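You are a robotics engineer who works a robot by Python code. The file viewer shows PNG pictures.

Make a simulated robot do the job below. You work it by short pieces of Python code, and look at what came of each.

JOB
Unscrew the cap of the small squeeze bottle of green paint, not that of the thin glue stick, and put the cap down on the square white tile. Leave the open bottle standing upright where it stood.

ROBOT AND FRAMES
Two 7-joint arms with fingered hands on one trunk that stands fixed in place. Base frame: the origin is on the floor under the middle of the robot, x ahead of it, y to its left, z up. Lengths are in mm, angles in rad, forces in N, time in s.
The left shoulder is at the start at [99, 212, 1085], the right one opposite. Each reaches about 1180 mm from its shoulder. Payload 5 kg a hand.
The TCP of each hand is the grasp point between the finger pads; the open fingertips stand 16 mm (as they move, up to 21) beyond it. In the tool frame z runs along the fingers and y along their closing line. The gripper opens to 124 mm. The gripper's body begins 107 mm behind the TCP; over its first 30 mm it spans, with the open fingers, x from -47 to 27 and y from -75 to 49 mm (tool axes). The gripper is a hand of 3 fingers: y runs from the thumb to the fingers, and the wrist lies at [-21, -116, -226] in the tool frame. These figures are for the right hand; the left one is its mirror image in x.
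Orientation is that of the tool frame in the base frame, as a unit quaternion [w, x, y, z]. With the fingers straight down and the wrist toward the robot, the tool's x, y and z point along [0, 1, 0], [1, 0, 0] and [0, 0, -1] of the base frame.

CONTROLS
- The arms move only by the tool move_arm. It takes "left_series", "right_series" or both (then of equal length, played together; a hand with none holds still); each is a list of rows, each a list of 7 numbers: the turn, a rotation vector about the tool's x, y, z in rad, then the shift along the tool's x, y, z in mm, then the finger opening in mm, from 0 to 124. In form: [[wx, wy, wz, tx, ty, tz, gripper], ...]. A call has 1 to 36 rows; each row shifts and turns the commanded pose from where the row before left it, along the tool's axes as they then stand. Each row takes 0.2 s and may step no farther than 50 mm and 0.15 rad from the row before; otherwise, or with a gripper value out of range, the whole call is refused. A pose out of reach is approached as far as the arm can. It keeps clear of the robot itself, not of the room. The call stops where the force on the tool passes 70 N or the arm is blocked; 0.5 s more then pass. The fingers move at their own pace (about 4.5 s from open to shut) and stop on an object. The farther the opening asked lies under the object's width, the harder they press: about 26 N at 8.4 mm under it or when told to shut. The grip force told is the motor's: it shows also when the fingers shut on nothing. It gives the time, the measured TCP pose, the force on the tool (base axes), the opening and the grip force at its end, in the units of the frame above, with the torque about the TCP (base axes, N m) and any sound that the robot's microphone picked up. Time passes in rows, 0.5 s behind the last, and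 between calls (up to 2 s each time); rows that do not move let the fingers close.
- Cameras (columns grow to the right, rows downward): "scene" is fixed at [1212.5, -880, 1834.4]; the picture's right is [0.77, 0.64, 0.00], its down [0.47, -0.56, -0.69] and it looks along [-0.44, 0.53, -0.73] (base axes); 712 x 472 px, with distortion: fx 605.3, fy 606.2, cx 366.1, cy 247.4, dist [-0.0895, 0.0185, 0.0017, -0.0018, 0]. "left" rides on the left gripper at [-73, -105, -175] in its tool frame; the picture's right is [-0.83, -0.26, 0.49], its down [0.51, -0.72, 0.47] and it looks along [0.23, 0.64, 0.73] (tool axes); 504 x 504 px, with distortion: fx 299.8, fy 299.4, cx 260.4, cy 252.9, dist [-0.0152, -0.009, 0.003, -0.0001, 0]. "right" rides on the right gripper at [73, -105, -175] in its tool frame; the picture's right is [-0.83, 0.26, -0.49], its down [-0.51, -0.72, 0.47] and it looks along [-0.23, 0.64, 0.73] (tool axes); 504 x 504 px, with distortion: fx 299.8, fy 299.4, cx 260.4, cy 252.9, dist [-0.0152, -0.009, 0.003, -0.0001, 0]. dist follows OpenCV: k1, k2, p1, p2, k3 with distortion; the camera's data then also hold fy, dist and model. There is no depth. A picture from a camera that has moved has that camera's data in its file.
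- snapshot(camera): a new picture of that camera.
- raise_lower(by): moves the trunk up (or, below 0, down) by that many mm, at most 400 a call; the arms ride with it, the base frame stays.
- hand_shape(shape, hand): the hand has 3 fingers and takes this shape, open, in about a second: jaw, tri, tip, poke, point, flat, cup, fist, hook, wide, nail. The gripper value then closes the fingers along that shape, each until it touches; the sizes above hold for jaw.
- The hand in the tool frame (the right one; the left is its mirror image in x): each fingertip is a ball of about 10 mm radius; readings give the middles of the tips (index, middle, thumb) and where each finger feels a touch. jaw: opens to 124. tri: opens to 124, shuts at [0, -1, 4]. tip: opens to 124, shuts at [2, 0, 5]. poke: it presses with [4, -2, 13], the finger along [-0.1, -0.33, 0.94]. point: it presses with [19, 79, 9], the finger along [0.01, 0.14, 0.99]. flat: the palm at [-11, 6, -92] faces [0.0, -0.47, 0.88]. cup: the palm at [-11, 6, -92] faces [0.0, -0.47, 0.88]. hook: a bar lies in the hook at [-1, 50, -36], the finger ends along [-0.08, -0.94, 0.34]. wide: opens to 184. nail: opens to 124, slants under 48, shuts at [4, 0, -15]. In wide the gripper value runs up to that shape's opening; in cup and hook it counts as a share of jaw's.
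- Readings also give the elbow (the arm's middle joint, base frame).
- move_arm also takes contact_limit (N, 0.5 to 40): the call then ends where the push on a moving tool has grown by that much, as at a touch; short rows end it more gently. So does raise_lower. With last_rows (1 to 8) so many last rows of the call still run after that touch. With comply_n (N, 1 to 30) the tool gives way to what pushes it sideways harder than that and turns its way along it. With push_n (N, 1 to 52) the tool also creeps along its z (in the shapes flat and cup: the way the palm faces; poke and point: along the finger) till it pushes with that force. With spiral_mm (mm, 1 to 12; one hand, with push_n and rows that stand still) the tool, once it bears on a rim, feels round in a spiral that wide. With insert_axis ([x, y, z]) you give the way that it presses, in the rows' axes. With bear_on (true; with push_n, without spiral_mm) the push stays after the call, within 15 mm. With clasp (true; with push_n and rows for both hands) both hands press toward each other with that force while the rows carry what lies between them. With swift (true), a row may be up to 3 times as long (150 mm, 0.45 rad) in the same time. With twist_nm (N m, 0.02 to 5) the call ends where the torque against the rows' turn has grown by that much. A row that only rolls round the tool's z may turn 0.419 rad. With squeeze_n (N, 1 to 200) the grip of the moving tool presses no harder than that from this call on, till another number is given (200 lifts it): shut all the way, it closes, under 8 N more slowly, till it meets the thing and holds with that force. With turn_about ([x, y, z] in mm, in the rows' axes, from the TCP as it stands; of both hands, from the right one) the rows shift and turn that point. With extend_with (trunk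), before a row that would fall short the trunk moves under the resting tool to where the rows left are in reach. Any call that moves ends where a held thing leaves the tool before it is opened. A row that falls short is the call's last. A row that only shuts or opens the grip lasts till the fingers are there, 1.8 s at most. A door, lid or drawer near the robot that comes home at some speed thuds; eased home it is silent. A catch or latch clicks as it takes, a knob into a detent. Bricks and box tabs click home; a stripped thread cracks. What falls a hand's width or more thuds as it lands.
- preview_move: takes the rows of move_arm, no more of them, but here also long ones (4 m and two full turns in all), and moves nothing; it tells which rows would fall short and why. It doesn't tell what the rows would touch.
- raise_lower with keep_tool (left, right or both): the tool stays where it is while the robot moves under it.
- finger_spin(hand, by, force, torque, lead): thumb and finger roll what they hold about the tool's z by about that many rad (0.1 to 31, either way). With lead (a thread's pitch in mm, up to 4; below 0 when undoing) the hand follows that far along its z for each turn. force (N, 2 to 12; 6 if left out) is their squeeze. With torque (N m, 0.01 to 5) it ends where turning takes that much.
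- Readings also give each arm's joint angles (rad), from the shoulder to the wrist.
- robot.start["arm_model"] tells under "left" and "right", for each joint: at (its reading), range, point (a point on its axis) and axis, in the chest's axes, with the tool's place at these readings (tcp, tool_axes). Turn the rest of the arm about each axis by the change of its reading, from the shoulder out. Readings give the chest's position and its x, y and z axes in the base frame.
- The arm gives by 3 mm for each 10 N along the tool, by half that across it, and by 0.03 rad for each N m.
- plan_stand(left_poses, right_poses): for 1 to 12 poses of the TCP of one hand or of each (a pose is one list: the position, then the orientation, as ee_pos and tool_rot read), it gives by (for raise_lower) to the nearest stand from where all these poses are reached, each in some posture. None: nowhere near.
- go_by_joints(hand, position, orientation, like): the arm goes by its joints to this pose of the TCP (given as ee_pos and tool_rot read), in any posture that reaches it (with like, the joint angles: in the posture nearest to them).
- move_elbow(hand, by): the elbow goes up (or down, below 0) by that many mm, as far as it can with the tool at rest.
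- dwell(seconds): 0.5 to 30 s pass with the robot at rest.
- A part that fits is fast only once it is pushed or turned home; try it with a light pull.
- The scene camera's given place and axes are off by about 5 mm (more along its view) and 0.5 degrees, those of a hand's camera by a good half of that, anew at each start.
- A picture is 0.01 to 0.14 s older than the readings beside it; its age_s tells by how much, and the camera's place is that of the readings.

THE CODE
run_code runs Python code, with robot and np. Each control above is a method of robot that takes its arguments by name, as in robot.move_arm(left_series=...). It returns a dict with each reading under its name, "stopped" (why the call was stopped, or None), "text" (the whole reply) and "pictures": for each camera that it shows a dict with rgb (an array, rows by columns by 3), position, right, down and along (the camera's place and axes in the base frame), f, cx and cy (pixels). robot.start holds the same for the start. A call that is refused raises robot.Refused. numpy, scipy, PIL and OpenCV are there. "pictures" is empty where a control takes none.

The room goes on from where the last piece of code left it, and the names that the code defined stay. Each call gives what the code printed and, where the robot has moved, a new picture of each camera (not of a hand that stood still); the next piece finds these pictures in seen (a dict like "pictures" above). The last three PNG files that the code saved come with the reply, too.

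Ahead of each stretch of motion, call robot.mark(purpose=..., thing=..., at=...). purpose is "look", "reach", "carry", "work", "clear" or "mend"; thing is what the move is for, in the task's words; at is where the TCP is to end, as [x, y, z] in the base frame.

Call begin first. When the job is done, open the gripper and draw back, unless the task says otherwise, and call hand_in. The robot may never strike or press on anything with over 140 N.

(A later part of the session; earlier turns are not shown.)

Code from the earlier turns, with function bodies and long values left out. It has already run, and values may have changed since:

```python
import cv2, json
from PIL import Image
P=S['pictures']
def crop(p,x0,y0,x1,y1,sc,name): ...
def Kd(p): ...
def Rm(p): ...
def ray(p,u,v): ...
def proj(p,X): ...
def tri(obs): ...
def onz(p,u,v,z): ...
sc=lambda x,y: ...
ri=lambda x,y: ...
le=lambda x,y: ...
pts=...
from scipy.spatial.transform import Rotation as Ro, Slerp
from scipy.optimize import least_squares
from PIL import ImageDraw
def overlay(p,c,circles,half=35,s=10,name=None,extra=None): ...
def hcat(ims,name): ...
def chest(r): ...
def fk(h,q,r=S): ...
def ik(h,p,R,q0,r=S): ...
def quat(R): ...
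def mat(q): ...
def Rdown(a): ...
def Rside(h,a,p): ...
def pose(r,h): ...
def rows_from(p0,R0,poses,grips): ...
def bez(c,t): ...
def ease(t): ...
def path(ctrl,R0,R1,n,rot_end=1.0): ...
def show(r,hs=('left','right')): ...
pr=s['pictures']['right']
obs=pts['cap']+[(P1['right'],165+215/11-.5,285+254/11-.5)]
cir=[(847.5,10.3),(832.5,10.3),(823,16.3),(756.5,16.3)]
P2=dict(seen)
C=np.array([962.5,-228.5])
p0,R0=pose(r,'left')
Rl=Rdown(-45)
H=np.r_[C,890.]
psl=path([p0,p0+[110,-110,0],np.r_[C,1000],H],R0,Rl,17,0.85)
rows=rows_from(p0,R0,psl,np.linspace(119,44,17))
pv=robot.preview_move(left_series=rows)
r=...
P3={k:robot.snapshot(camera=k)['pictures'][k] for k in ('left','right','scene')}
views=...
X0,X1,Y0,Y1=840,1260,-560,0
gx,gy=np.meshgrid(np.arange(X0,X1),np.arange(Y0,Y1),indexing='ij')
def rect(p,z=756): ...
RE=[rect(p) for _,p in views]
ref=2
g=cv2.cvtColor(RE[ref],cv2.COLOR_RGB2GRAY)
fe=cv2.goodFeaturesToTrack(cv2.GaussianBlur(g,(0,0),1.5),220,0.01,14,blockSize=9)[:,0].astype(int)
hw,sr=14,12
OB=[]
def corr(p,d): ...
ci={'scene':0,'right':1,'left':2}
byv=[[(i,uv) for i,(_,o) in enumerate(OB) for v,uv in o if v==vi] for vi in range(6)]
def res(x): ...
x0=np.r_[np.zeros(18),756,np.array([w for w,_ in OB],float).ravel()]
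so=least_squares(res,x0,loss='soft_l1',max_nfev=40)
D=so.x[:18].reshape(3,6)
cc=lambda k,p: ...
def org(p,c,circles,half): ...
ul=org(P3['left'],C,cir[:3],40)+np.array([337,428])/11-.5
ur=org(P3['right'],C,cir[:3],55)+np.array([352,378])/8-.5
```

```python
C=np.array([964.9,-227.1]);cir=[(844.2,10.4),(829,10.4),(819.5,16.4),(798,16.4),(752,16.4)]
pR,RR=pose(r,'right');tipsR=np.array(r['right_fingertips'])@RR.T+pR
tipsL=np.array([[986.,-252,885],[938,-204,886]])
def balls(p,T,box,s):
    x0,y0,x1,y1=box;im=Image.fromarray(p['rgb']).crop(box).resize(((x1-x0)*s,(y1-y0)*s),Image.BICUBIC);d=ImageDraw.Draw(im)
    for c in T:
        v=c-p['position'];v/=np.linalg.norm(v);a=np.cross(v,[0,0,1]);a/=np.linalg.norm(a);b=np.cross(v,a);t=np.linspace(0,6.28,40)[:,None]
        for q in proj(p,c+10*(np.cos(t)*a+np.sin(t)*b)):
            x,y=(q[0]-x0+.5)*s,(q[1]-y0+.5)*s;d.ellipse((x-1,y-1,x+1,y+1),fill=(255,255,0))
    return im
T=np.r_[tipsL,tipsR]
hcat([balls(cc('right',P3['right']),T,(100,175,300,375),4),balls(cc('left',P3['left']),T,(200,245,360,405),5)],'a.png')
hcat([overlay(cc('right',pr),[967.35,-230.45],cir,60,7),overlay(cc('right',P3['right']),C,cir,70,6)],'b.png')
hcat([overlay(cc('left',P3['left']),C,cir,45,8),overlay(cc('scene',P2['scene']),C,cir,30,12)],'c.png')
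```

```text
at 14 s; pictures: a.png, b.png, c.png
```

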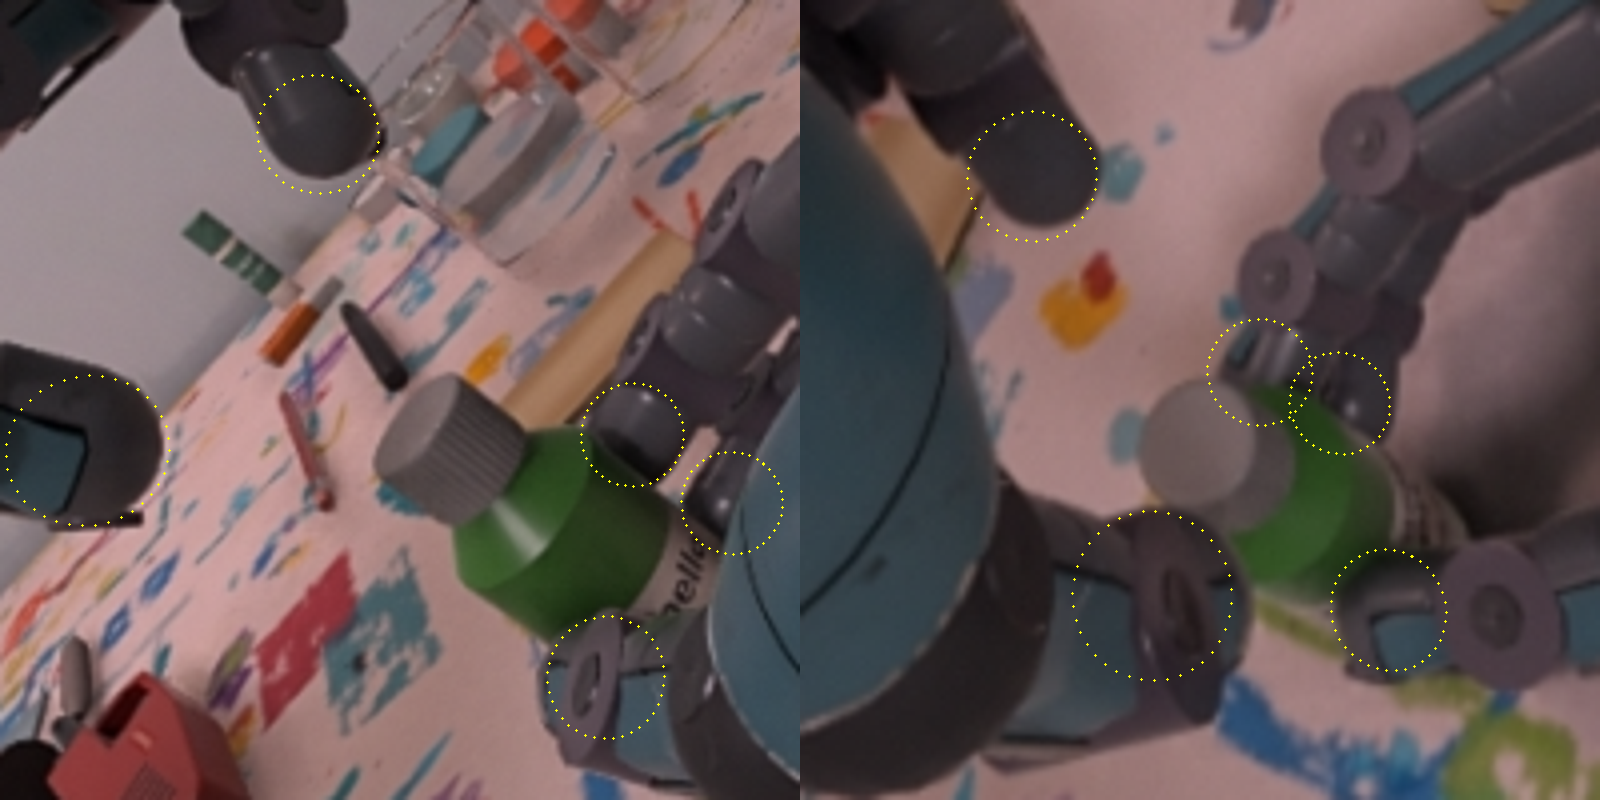

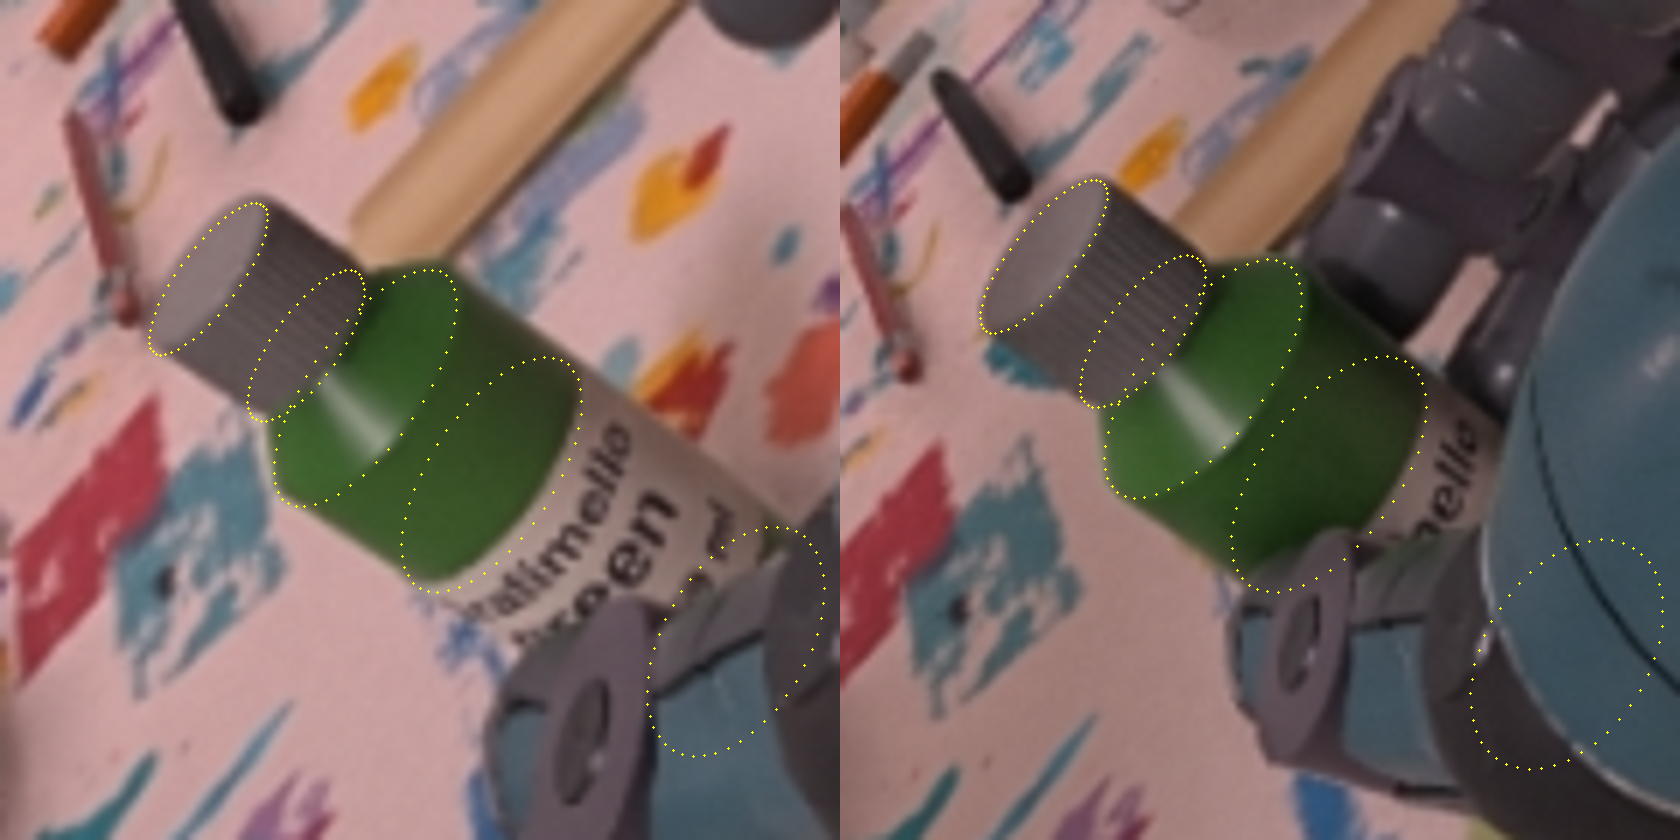

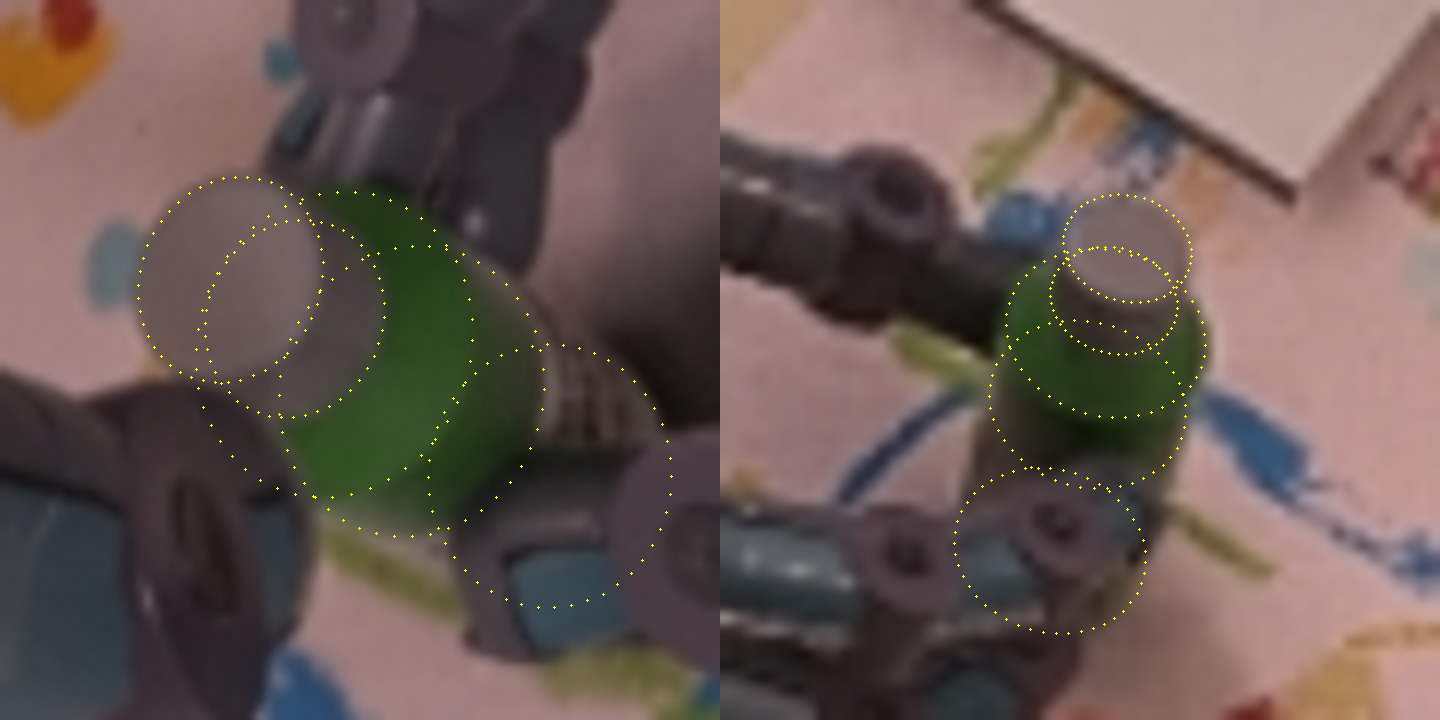

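```python
Gc=np.r_[964.9,-227.3,841.]
p0,R0=pose(r,'left')
rows=rows_from(p0,R0,path([p0,Gc],R0,Rl,5),[42,40,37,34,31])+[[0]*6+[0]]
robot.mark(purpose='reach',thing='cap of the green paint bottle',at=Gc.tolist())
r=robot.move_arm(left_series=rows,squeeze_n=24);show(r)
P4={k:robot.snapshot(camera=k)['pictures'][k] for k in ('left','right')}
hcat([overlay(cc('left',P4['left']),C,cir[:3],60,7),overlay(cc('right',P4['right']),C,cir[:3],84,5)],'a.png')
```

```text
time: 16.7
left_ee_pos: [964.3, -228.6, 842.0]
left_tool_rot: [-0.001, 0.924, 0.383, 0.0]
left_contact_force: [-0.3, -0.8, -0.1]
left_wrist_torque: [-0.04, -0.01, 0.01]
left_grip_width: 15.2
left_grasp_force: 11.1
left_shape: tip
left_fingertips: [[-3.1, 16.6, 5.3], [11.8, -5.5, -64.2], [-0.1, -15.3, 3.3]]
left_touch: [[1.3, 11.6, 4.9], -, [3.2, -8.6, 1.6]]
left_joint angles: [2.016, -0.033, -1.178, 0.843, 1.147, -1.089, 0.023]
left_elbow: [568.0, 161.0, 1009.8]
right_ee_pos: [961.1, -234.9, 795.6]
right_tool_rot: [-0.237, 0.73, 0.309, 0.562]
right_contact_force: [1.4, 0.7, 0.3]
right_wrist_torque: [-0.05, 0.01, -0.01]
right_grip_width: 25.1
right_grasp_force: 20.1
right_shape: jaw
right_fingertips: [[8.3, 21.9, 4.9], [-16.2, 19.0, 3.2], [1.6, -24.0, 3.7]]
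right_touch: [[9.3, 15.6, 6.9], [-14.3, 12.9, 7.9], [1.0, -17.2, 5.4]]
right_joint angles: [1.03, 0.298, -0.086, 1.641, 0.384, -0.642, 1.372]
right_elbow: [310.0, -349.6, 674.5]
left joints allow a turn about the tool's z of: [0.524, -1.571]
trunk travel left (down, up): [-273.0, 290.0]
chest position: [83.2, -0.6, 1096.7]
chest axes: [[0.8067, 0.0, -0.591], [0.0, 1.0, 0.0], [0.591, 0.0, 0.8067]]
at 17 s; pictures: scene, left, a.png
```

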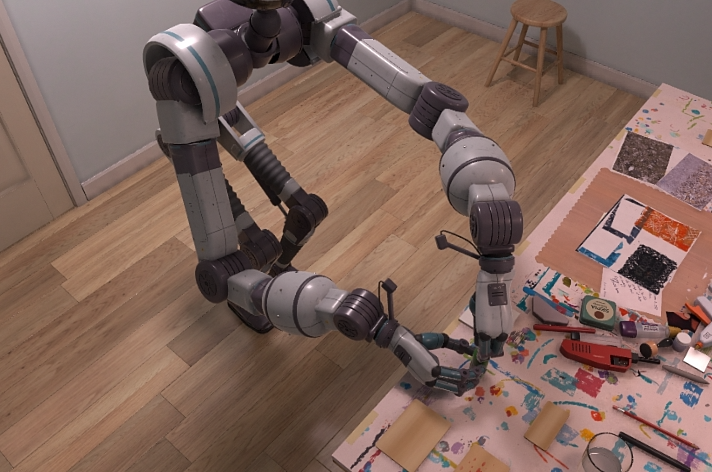

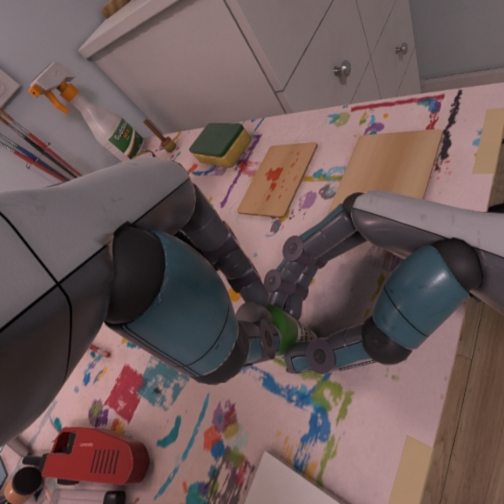

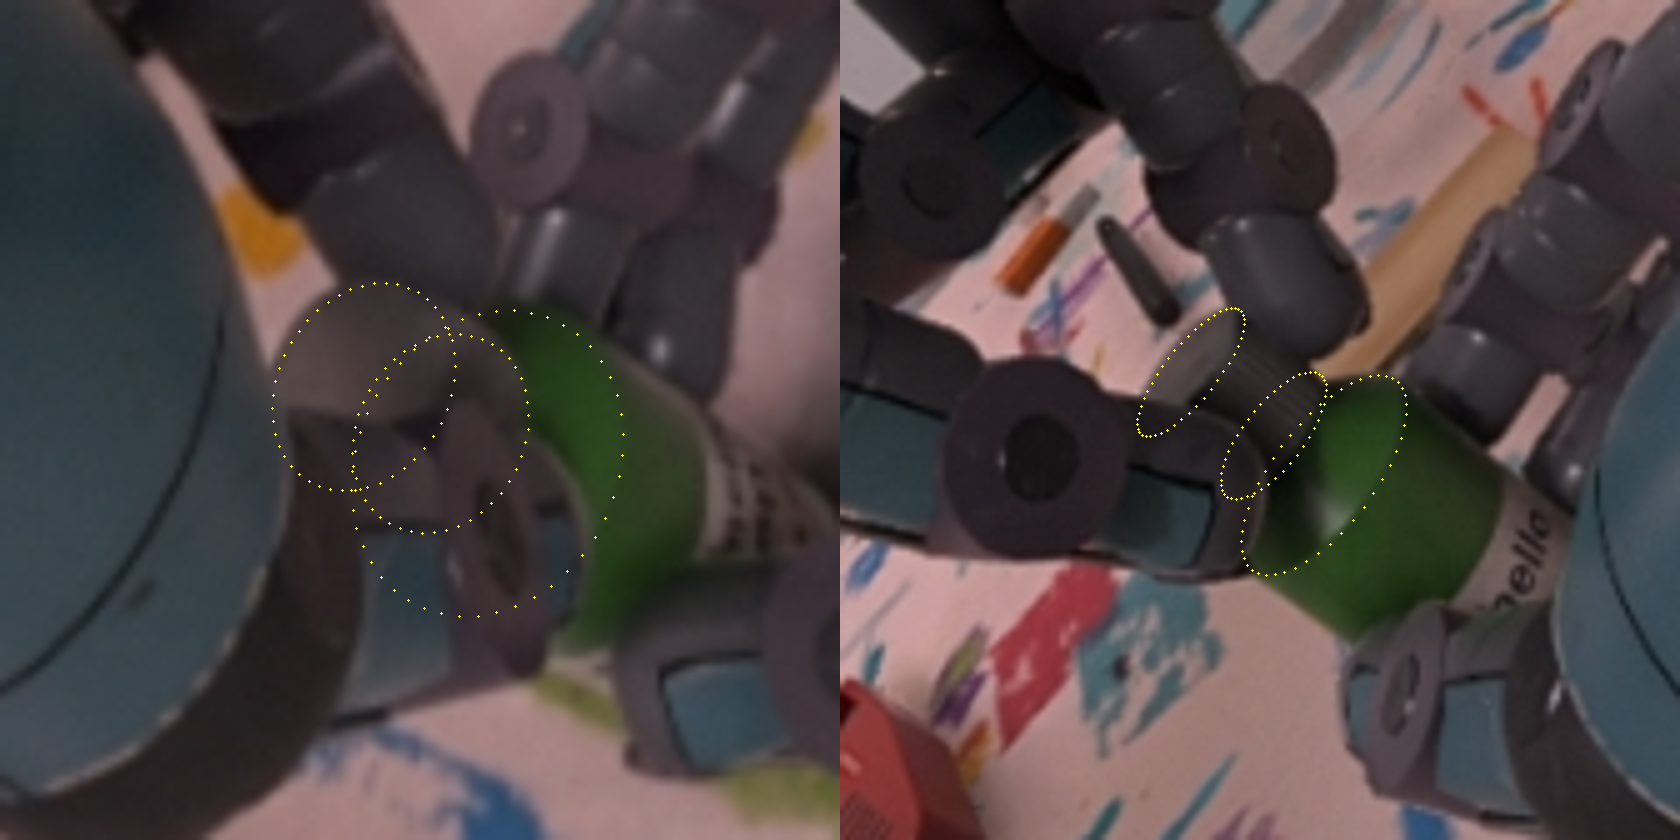

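```python
r=robot.dwell(seconds=0.5);show(r)
P4={k:robot.snapshot(camera=k)['pictures'][k] for k in ('left','right','scene')}
def tipsw(r,h): p,R=pose(r,h);return np.array(r[h+'_fingertips'])@R.T+p
T=np.r_[tipsw(r,'left')[[0,2]],tipsw(r,'right')];print(T)
def br(p,g=0.6): q=dict(p);q['rgb']=(255*(np.asarray(p['rgb'])/255.)**g).astype(np.uint8);return q
hcat([balls(br(cc('scene',P4['scene'])),T,(445,325,515,395),11),balls(br(cc('scene',P2['scene'])),tipsR,(445,325,515,395),11)],'a.png')
hcat([balls(br(cc('right',P4['right'])),T,(160,235,300,375),6),balls(br(cc('right',P3['right'])),tipsR,(160,235,300,375),6)],'b.png')
balls(br(cc('left',P4['left'])),T,(215,260,335,380),8).save('c.png')
```

```text
time: 17.2
left_ee_pos: [964.4, -228.4, 842.1]
left_tool_rot: [-0.001, 0.924, 0.383, 0.0]
left_contact_force: [-0.5, -2.0, 0.0]
left_mean force: [-0.79, -2.31, -0.43]
left_wrist_torque: [-0.03, -0.02, 0.02]
left_grip_width: 15.1
left_grasp_force: 18.3
left_shape: tip
left_fingertips: [[-3.1, 16.6, 5.3], [12.3, -3.6, -70.1], [-0.1, -15.3, 3.3]]
left_touch: [[0.6, 10.8, 4.6], -, [3.6, -8.9, 3.9]]
left_joint angles: [2.016, -0.033, -1.178, 0.843, 1.147, -1.089, 0.023]
left_elbow: [571.7, 159.8, 1013.2]
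right_ee_pos: [961.1, -234.9, 795.6]
right_tool_rot: [-0.237, 0.73, 0.309, 0.562]
right_contact_force: [0.1, 1.4, 0.9]
right_mean force: [0.64, 1.46, 0.99]
right_wrist_torque: [0.0, 0.04, 0.03]
right_grip_width: 24.4
right_grasp_force: 20.0
right_shape: jaw
right_fingertips: [[8.3, 21.9, 4.9], [-14.9, 19.8, 4.1], [0.9, -23.9, 3.9]]
right_touch: [[8.7, 16.3, 7.3], [-13.7, 12.7, 7.8], [1.1, -16.8, 5.1]]
right_joint angles: [1.03, 0.298, -0.086, 1.641, 0.384, -0.642, 1.372]
right_elbow: [310.0, -349.6, 674.5]
trunk travel left (down, up): [-273.0, 290.0]
chest position: [83.2, -0.6, 1096.7]
chest axes: [[0.8067, 0.0, -0.591], [0.0, 1.0, 0.0], [0.591, 0.0, 0.8067]]
[[ 973.95 -242.32  836.77]
 [ 953.5  -217.65  838.83]
 [ 981.58 -245.23  802.4 ]
 [ 975.42 -248.61  780.17]
 [ 946.75 -215.38  795.44]]
at 17 s; pictures: scene, a.png, b.png, c.png
```

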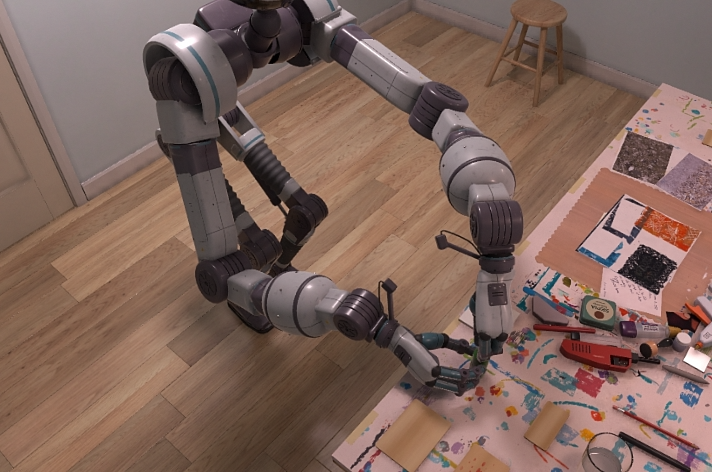

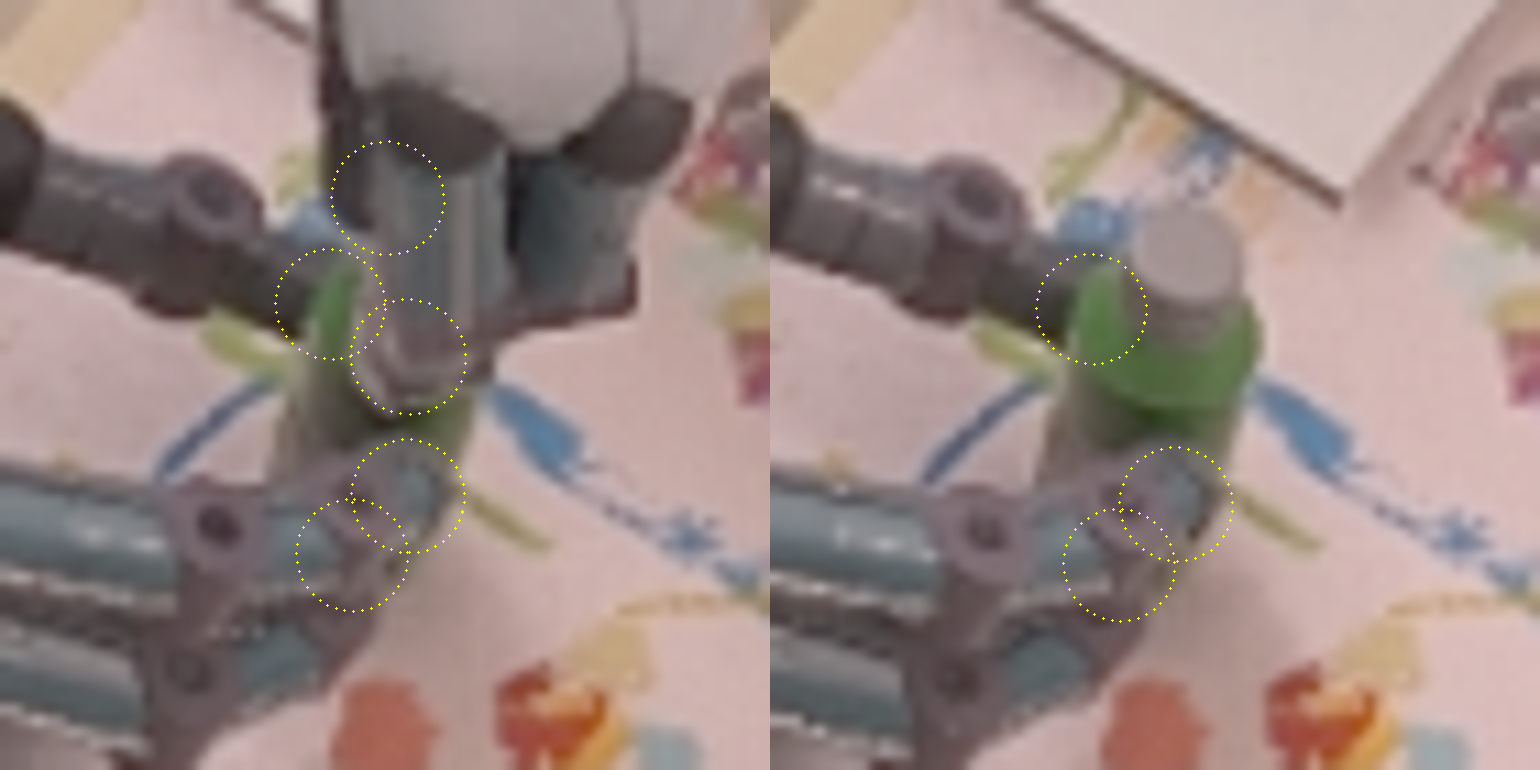

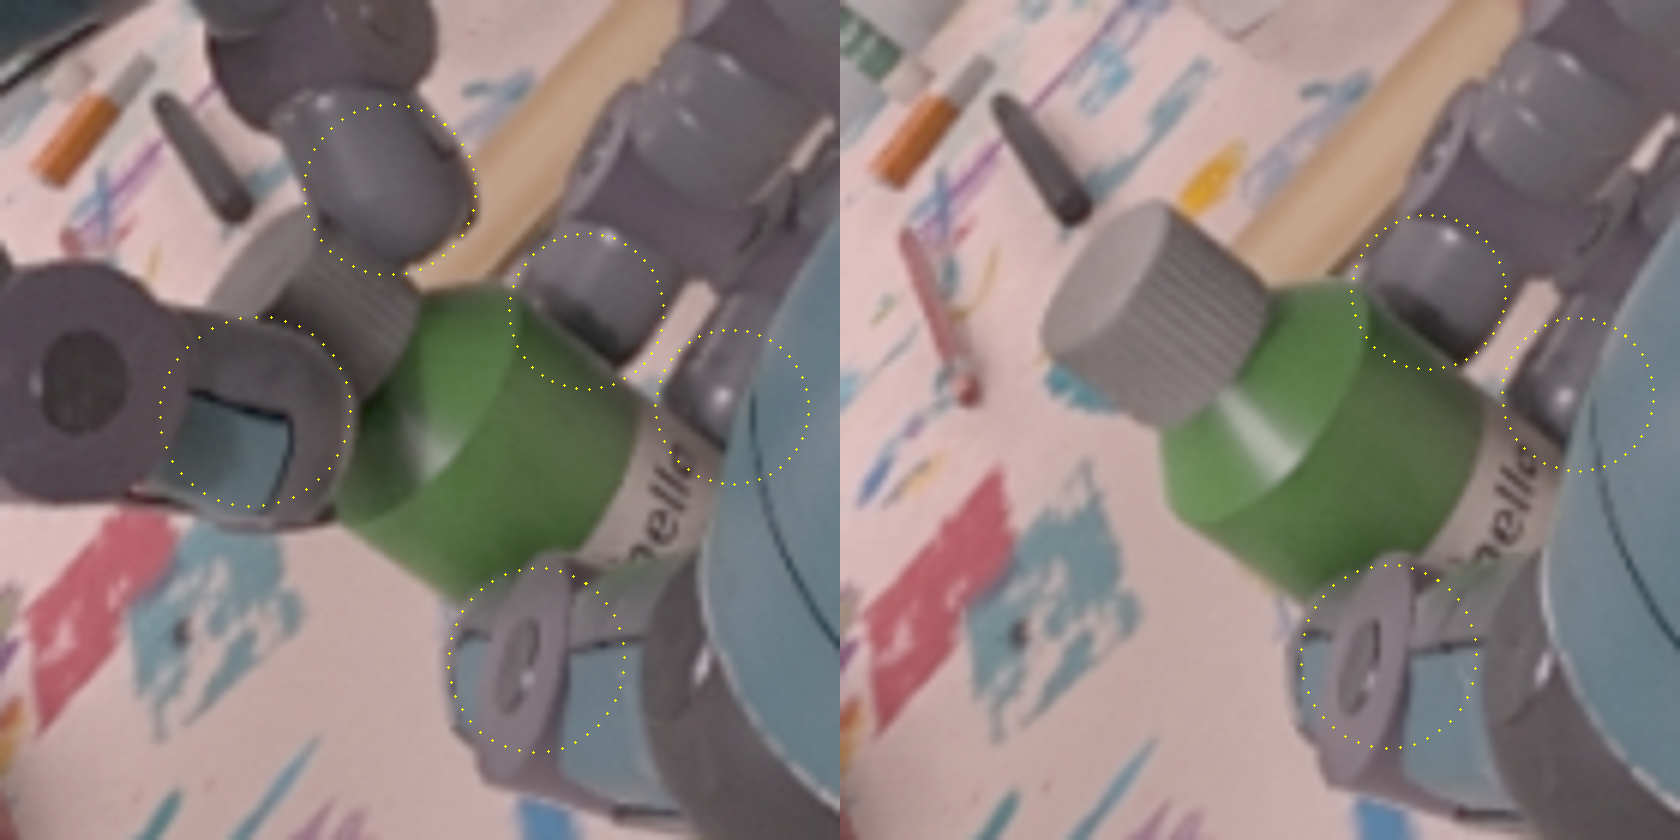

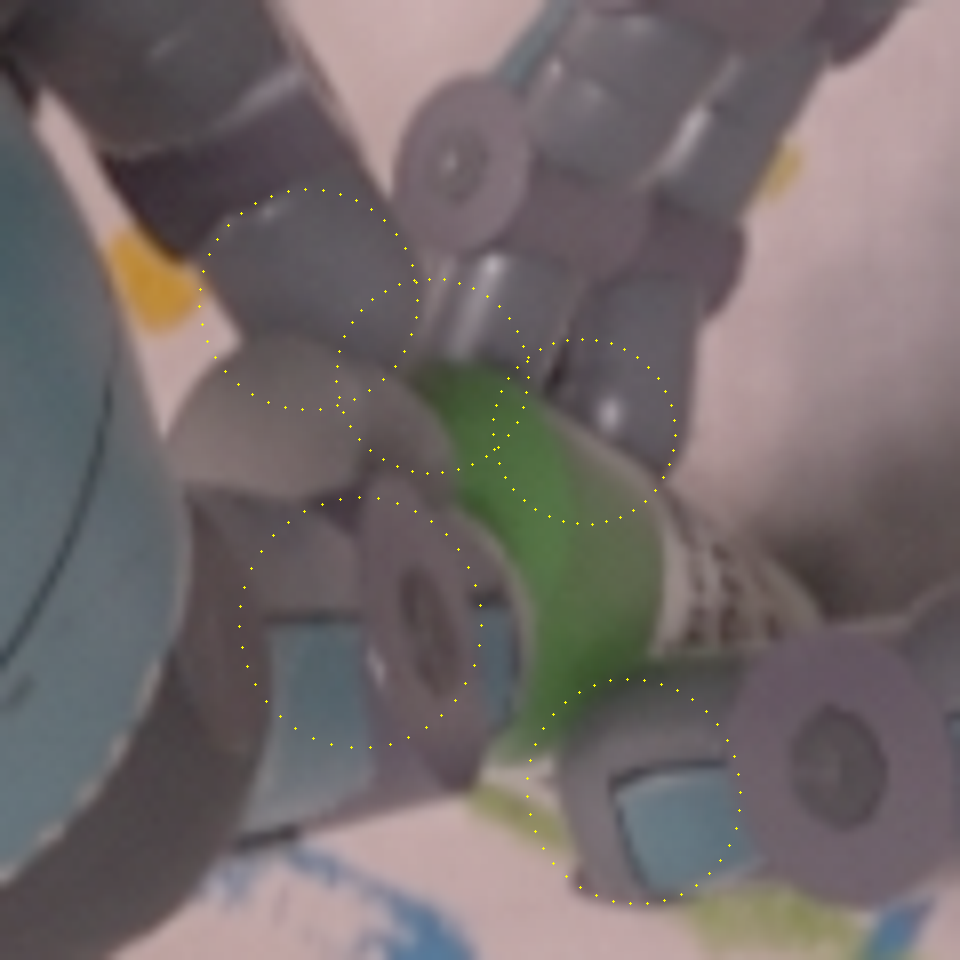

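```python
robot.mark(purpose='work',thing='cap of the green paint bottle',at=r['left_ee_pos'])
rows=[[0,0,-w,0,0,-0.04,0] for w in (0.05,0.08,0.1,0.1,0.1,0.07)]
r=robot.move_arm(left_series=rows,turn_about=[2.5,0.8,0],twist_nm=0.7);show(r)
def look(name='a.png'):
    Q={k:robot.snapshot(camera=k)['pictures'][k] for k in ('left','right')}
    hcat([balls(br(Q['right']),[],(150,225,310,385),5),balls(br(Q['left']),[],(195,240,355,400),5)],name);return Q
P5=look()
```

```text
time: 18.9
left_ee_pos: [965.3, -229.7, 842.2]
left_tool_rot: [0.004, 0.8, 0.6, -0.001]
left_contact_force: [-0.6, -3.5, 1.0]
left_wrist_torque: [-0.02, -0.03, -0.01]
left_grip_width: 14.5
left_grasp_force: 19.2
left_shape: tip
left_fingertips: [[-2.7, 14.0, 4.0], [12.1, -3.1, -70.5], [-1.8, -13.4, 2.0]]
left_touch: [[3.2, 9.7, 4.8], -, [3.5, -5.8, 2.9]]
left_joint angles: [2.073, -0.031, -1.351, 0.939, 0.92, -1.161, 0.731]
left_elbow: [570.7, 163.6, 1028.4]
right_ee_pos: [960.7, -233.4, 795.9]
right_tool_rot: [-0.238, 0.728, 0.311, 0.562]
right_contact_force: [0.2, 4.0, 2.3]
right_wrist_torque: [-0.01, -0.02, 0.03]
right_grip_width: 22.6
right_grasp_force: 19.4
right_shape: jaw
right_fingertips: [[7.5, 21.3, 4.7], [-14.3, 21.4, 5.6], [0.2, -24.1, 3.8]]
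right_touch: [[8.8, 13.7, 6.4], [-14.0, 13.3, 7.3], [0.6, -16.4, 5.6]]
right_joint angles: [1.031, 0.3, -0.087, 1.642, 0.386, -0.642, 1.372]
right_elbow: [310.0, -349.6, 674.5]
left joints allow a turn about the tool's z of: [1.047, -1.047]
trunk travel left (down, up): [-273.0, 290.0]
chest position: [83.2, -0.5, 1096.4]
chest axes: [[0.8066, 0.0, -0.5911], [0.0, 1.0, -0.0001], [0.5911, 0.0, 0.8066]]
at 19 s; pictures: scene, left, a.png
```

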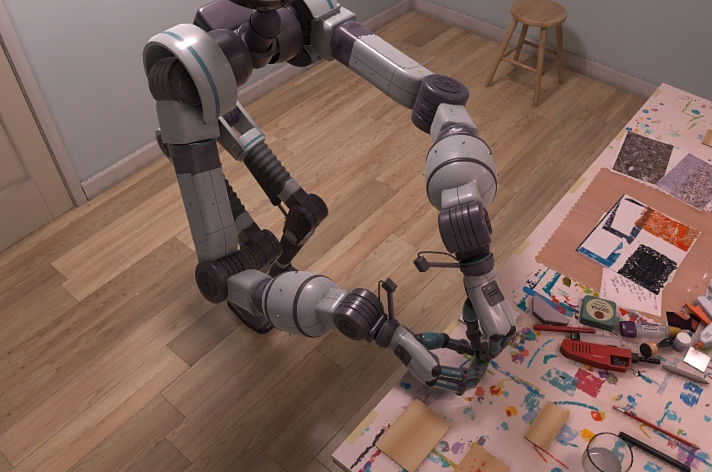

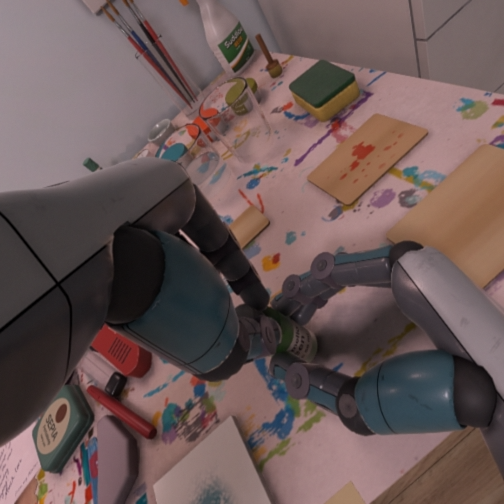

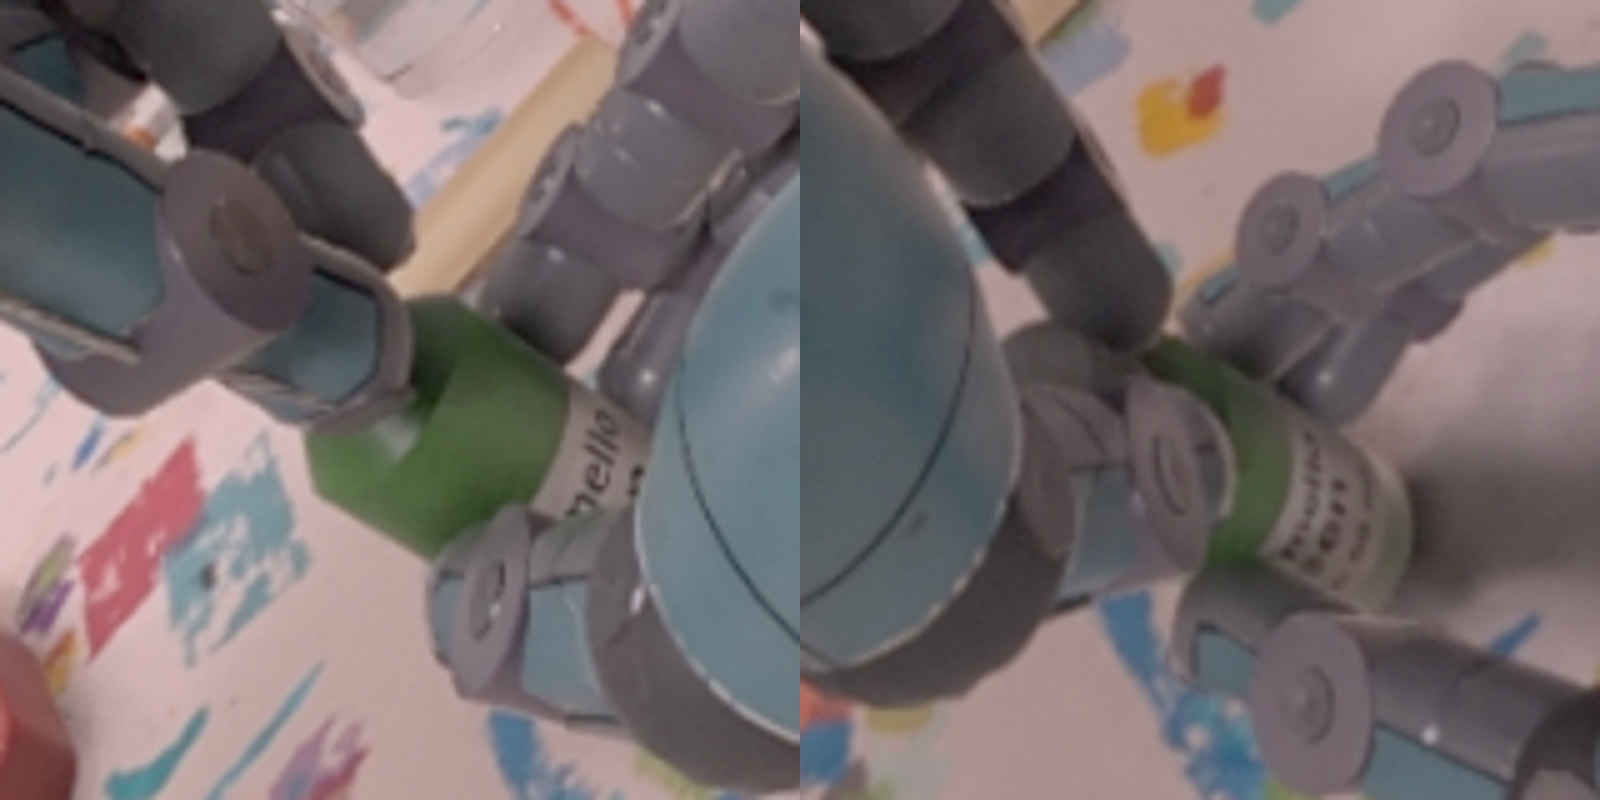

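```python
P5['scene']=robot.snapshot(camera='scene')['pictures']['scene']
prof=[(92.2,10.4),(77,10.4),(67.5,16.4),(47.5,16.4),(0,16.4)]
def ov2(p,base,top,box,s,prof=prof):
    base=np.array(base,float);ax=np.array(top,float)-base;ax/=np.linalg.norm(ax);a=np.cross(ax,[1,0,0]);a/=np.linalg.norm(a);b=np.cross(ax,a)
    x0,y0,x1,y1=box;im=Image.fromarray(br(p)['rgb']).crop(box).resize(((x1-x0)*s,(y1-y0)*s),Image.BICUBIC);d=ImageDraw.Draw(im);t=np.linspace(0,6.28,44)[:,None]
    for h,rr in prof:
        for q in proj(p,base+h*ax+rr*(np.cos(t)*a+np.sin(t)*b)):
            x,y=(q[0]-x0+.5)*s,(q[1]-y0+.5)*s;d.ellipse((x-1,y-1,x+1,y+1),fill=(255,255,0))
    return im
b0,t0=[964.9,-227.1,752],[964.9,-227.1,844]
ov2(cc('right',P5['right']),b0,t0,(180,255,300,375),8).save('a.png')
ov2(cc('left',P5['left']),b0,t0,(225,280,335,380),9).save('b.png')
ov2(cc('scene',P5['scene']),b0,t0,(450,330,510,390),14).save('c.png')
```

```text
at 19 s; pictures: a.png, b.png, c.png
```

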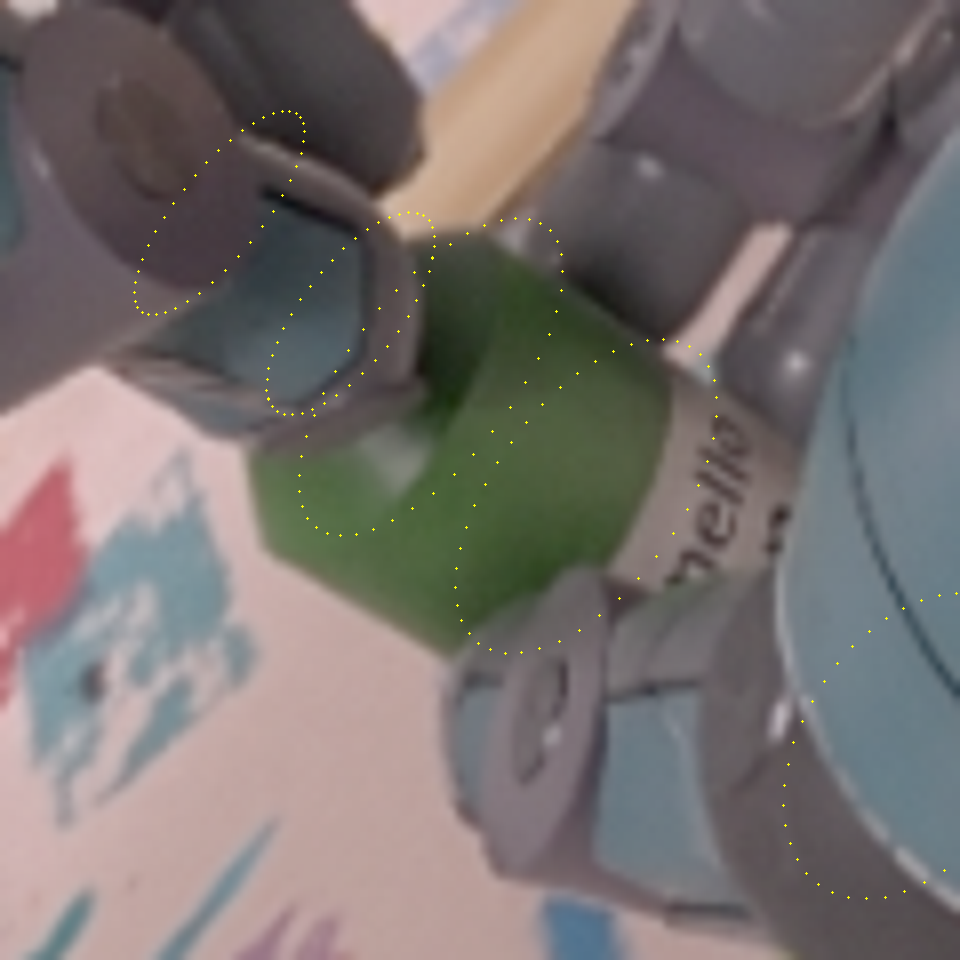

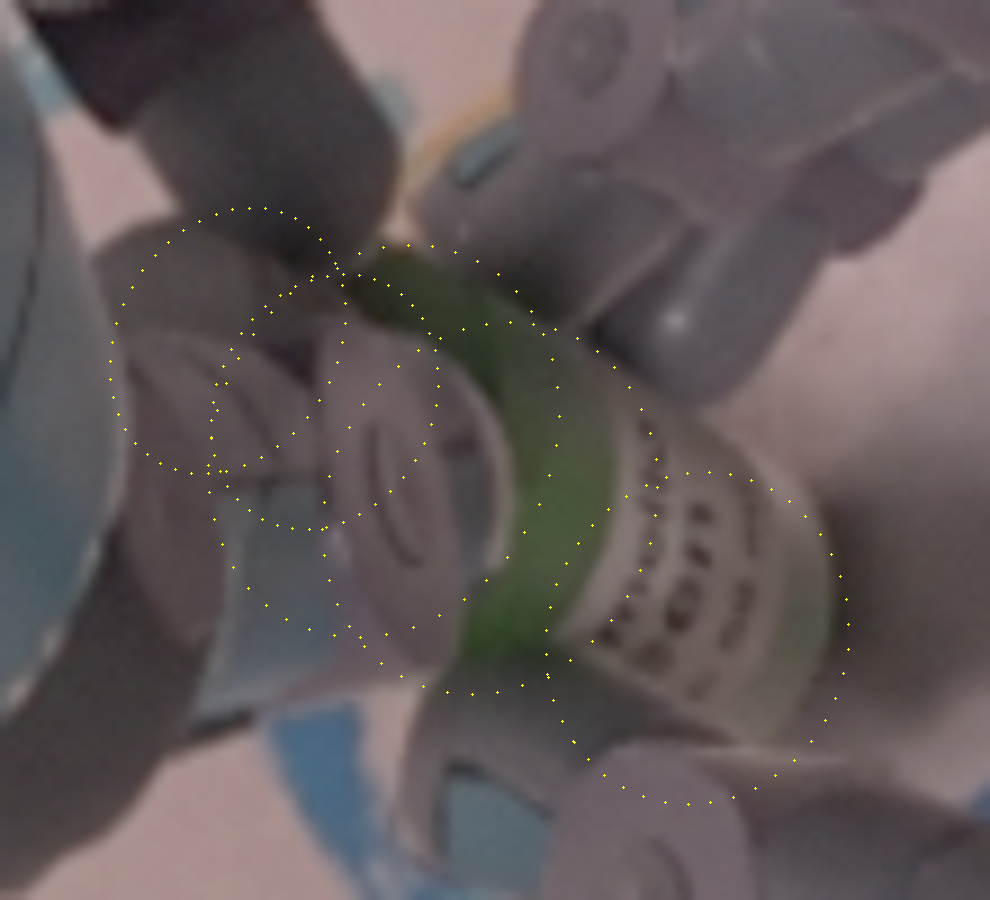

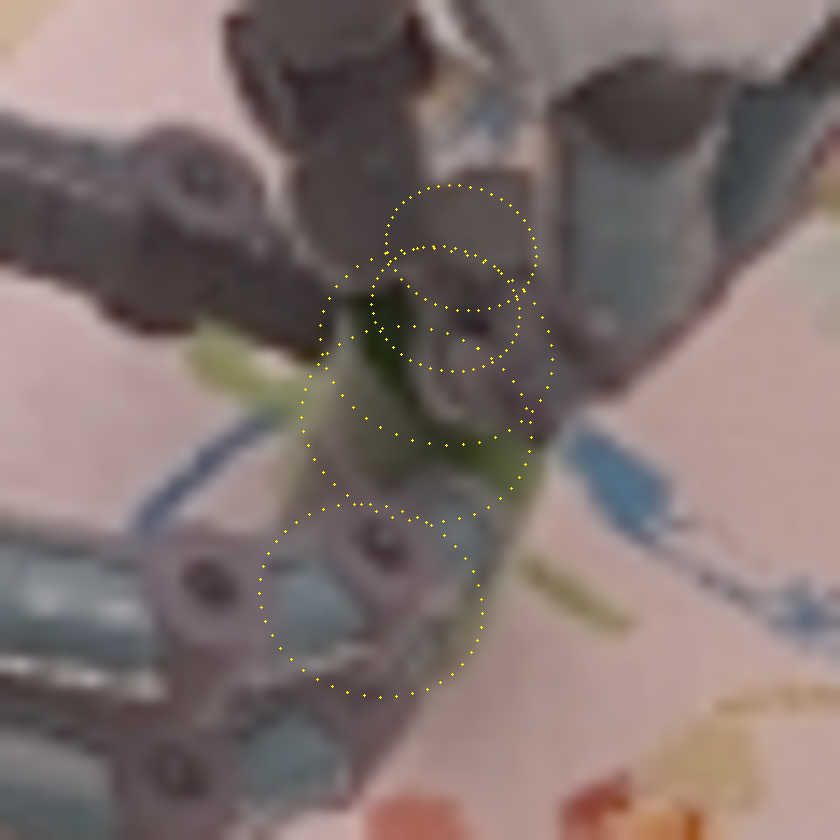

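```python
def px(box,s,L): return [(box[0]+x/s-.5,box[1]+y/s-.5) for x,y in L]
def fitb(E,x0=(965,-227,965,-227,0.),wz=1.0):
    t=np.linspace(0,2*np.pi,720)[:,None]
    def f(x):
        base=np.r_[x[:2],752+x[4]];ax=np.r_[x[2:4]-x[:2],92.2];ax/=np.linalg.norm(ax);a=np.cross(ax,[1,0,0]);a/=np.linalg.norm(a);b=np.cross(ax,a);out=[]
        for p,k,L in E:
            for u in L:
                o,d=ray(p,*u)
                if k in('sil','csil'):
                    n=np.cross(d,ax);n/=np.linalg.norm(n);out.append(abs((o-base)@n)-(16.4 if k=='sil' else 10.4))
                else:
                    h,rr=prof[k];W=base+h*ax+rr*(np.cos(t)*a+np.sin(t)*b);out.append(np.linalg.norm(np.cross(W-o,d),axis=1).min())
        return np.r_[out,x[4]*wz*0.3]
    s=least_squares(f,x0,loss='soft_l1',f_scale=.5,diff_step=1e-4);print(s.x,np.round(s.fun,1));return np.r_[s.x[:2],752+s.x[4]],np.r_[s.x[2:4],844.2+s.x[4]]
cr,cl,cs=cc('right',P5['right']),cc('left',P5['left']),cc('scene',P5['scene'])
E=[(cr,2,px((180,255),8,[(268,548),(480,235)])),(cr,3,px((180,255),8,[(668,380),(665,440),(640,520),(612,565)])),(cr,'sil',px((180,255),8,[(350,605),(440,657),(560,285),(750,410)])),
(cl,3,px((225,280),9,[(618,440),(612,530),(563,632)])),(cl,4,px((225,280),9,[(830,600),(815,515),(812,690)])),(cl,0,px((225,280),9,[(95,262),(170,217)])),(cl,'sil',px((225,280),9,[(520,305),(700,412)])),
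(cs,0,px((450,330),14,[(495,170)])),(cs,'sil',px((450,330),14,[(545,455),(490,610),(283,495),(330,375)]))]
b1,t1=fitb(E,(966,-229,968,-222,0.5))
hcat([ov2(cr,b1,t1,(180,255,300,375),5),ov2(cl,b1,t1,(225,280,335,380),6),ov2(cs,b1,t1,(450,330,510,390),10)],'a.png')
for h,z in(('left',837),('right',795)):
    p,R=pose(r,h);X=b1+(t1-b1)*(z-b1[2])/92.2;print(h,R.T@(X-p))
```

```text
[ 965.64 -228.16  967.46 -221.25    1.52] [ 0.8  0.5  0.2  0.2  0.2  0.1  1.1  1.  -0.2  0.3  0.8  0.3  0.2  1.2  0.1  1.2  0.1  0.9  1.7  1.7  0.6 -0.2 -0.2  0.8 -0.4  0.5]
left [ 8.08 -0.31  5.15]
right [ 1.68 -1.64  9.91]
at 19 s; pictures: a.png
```

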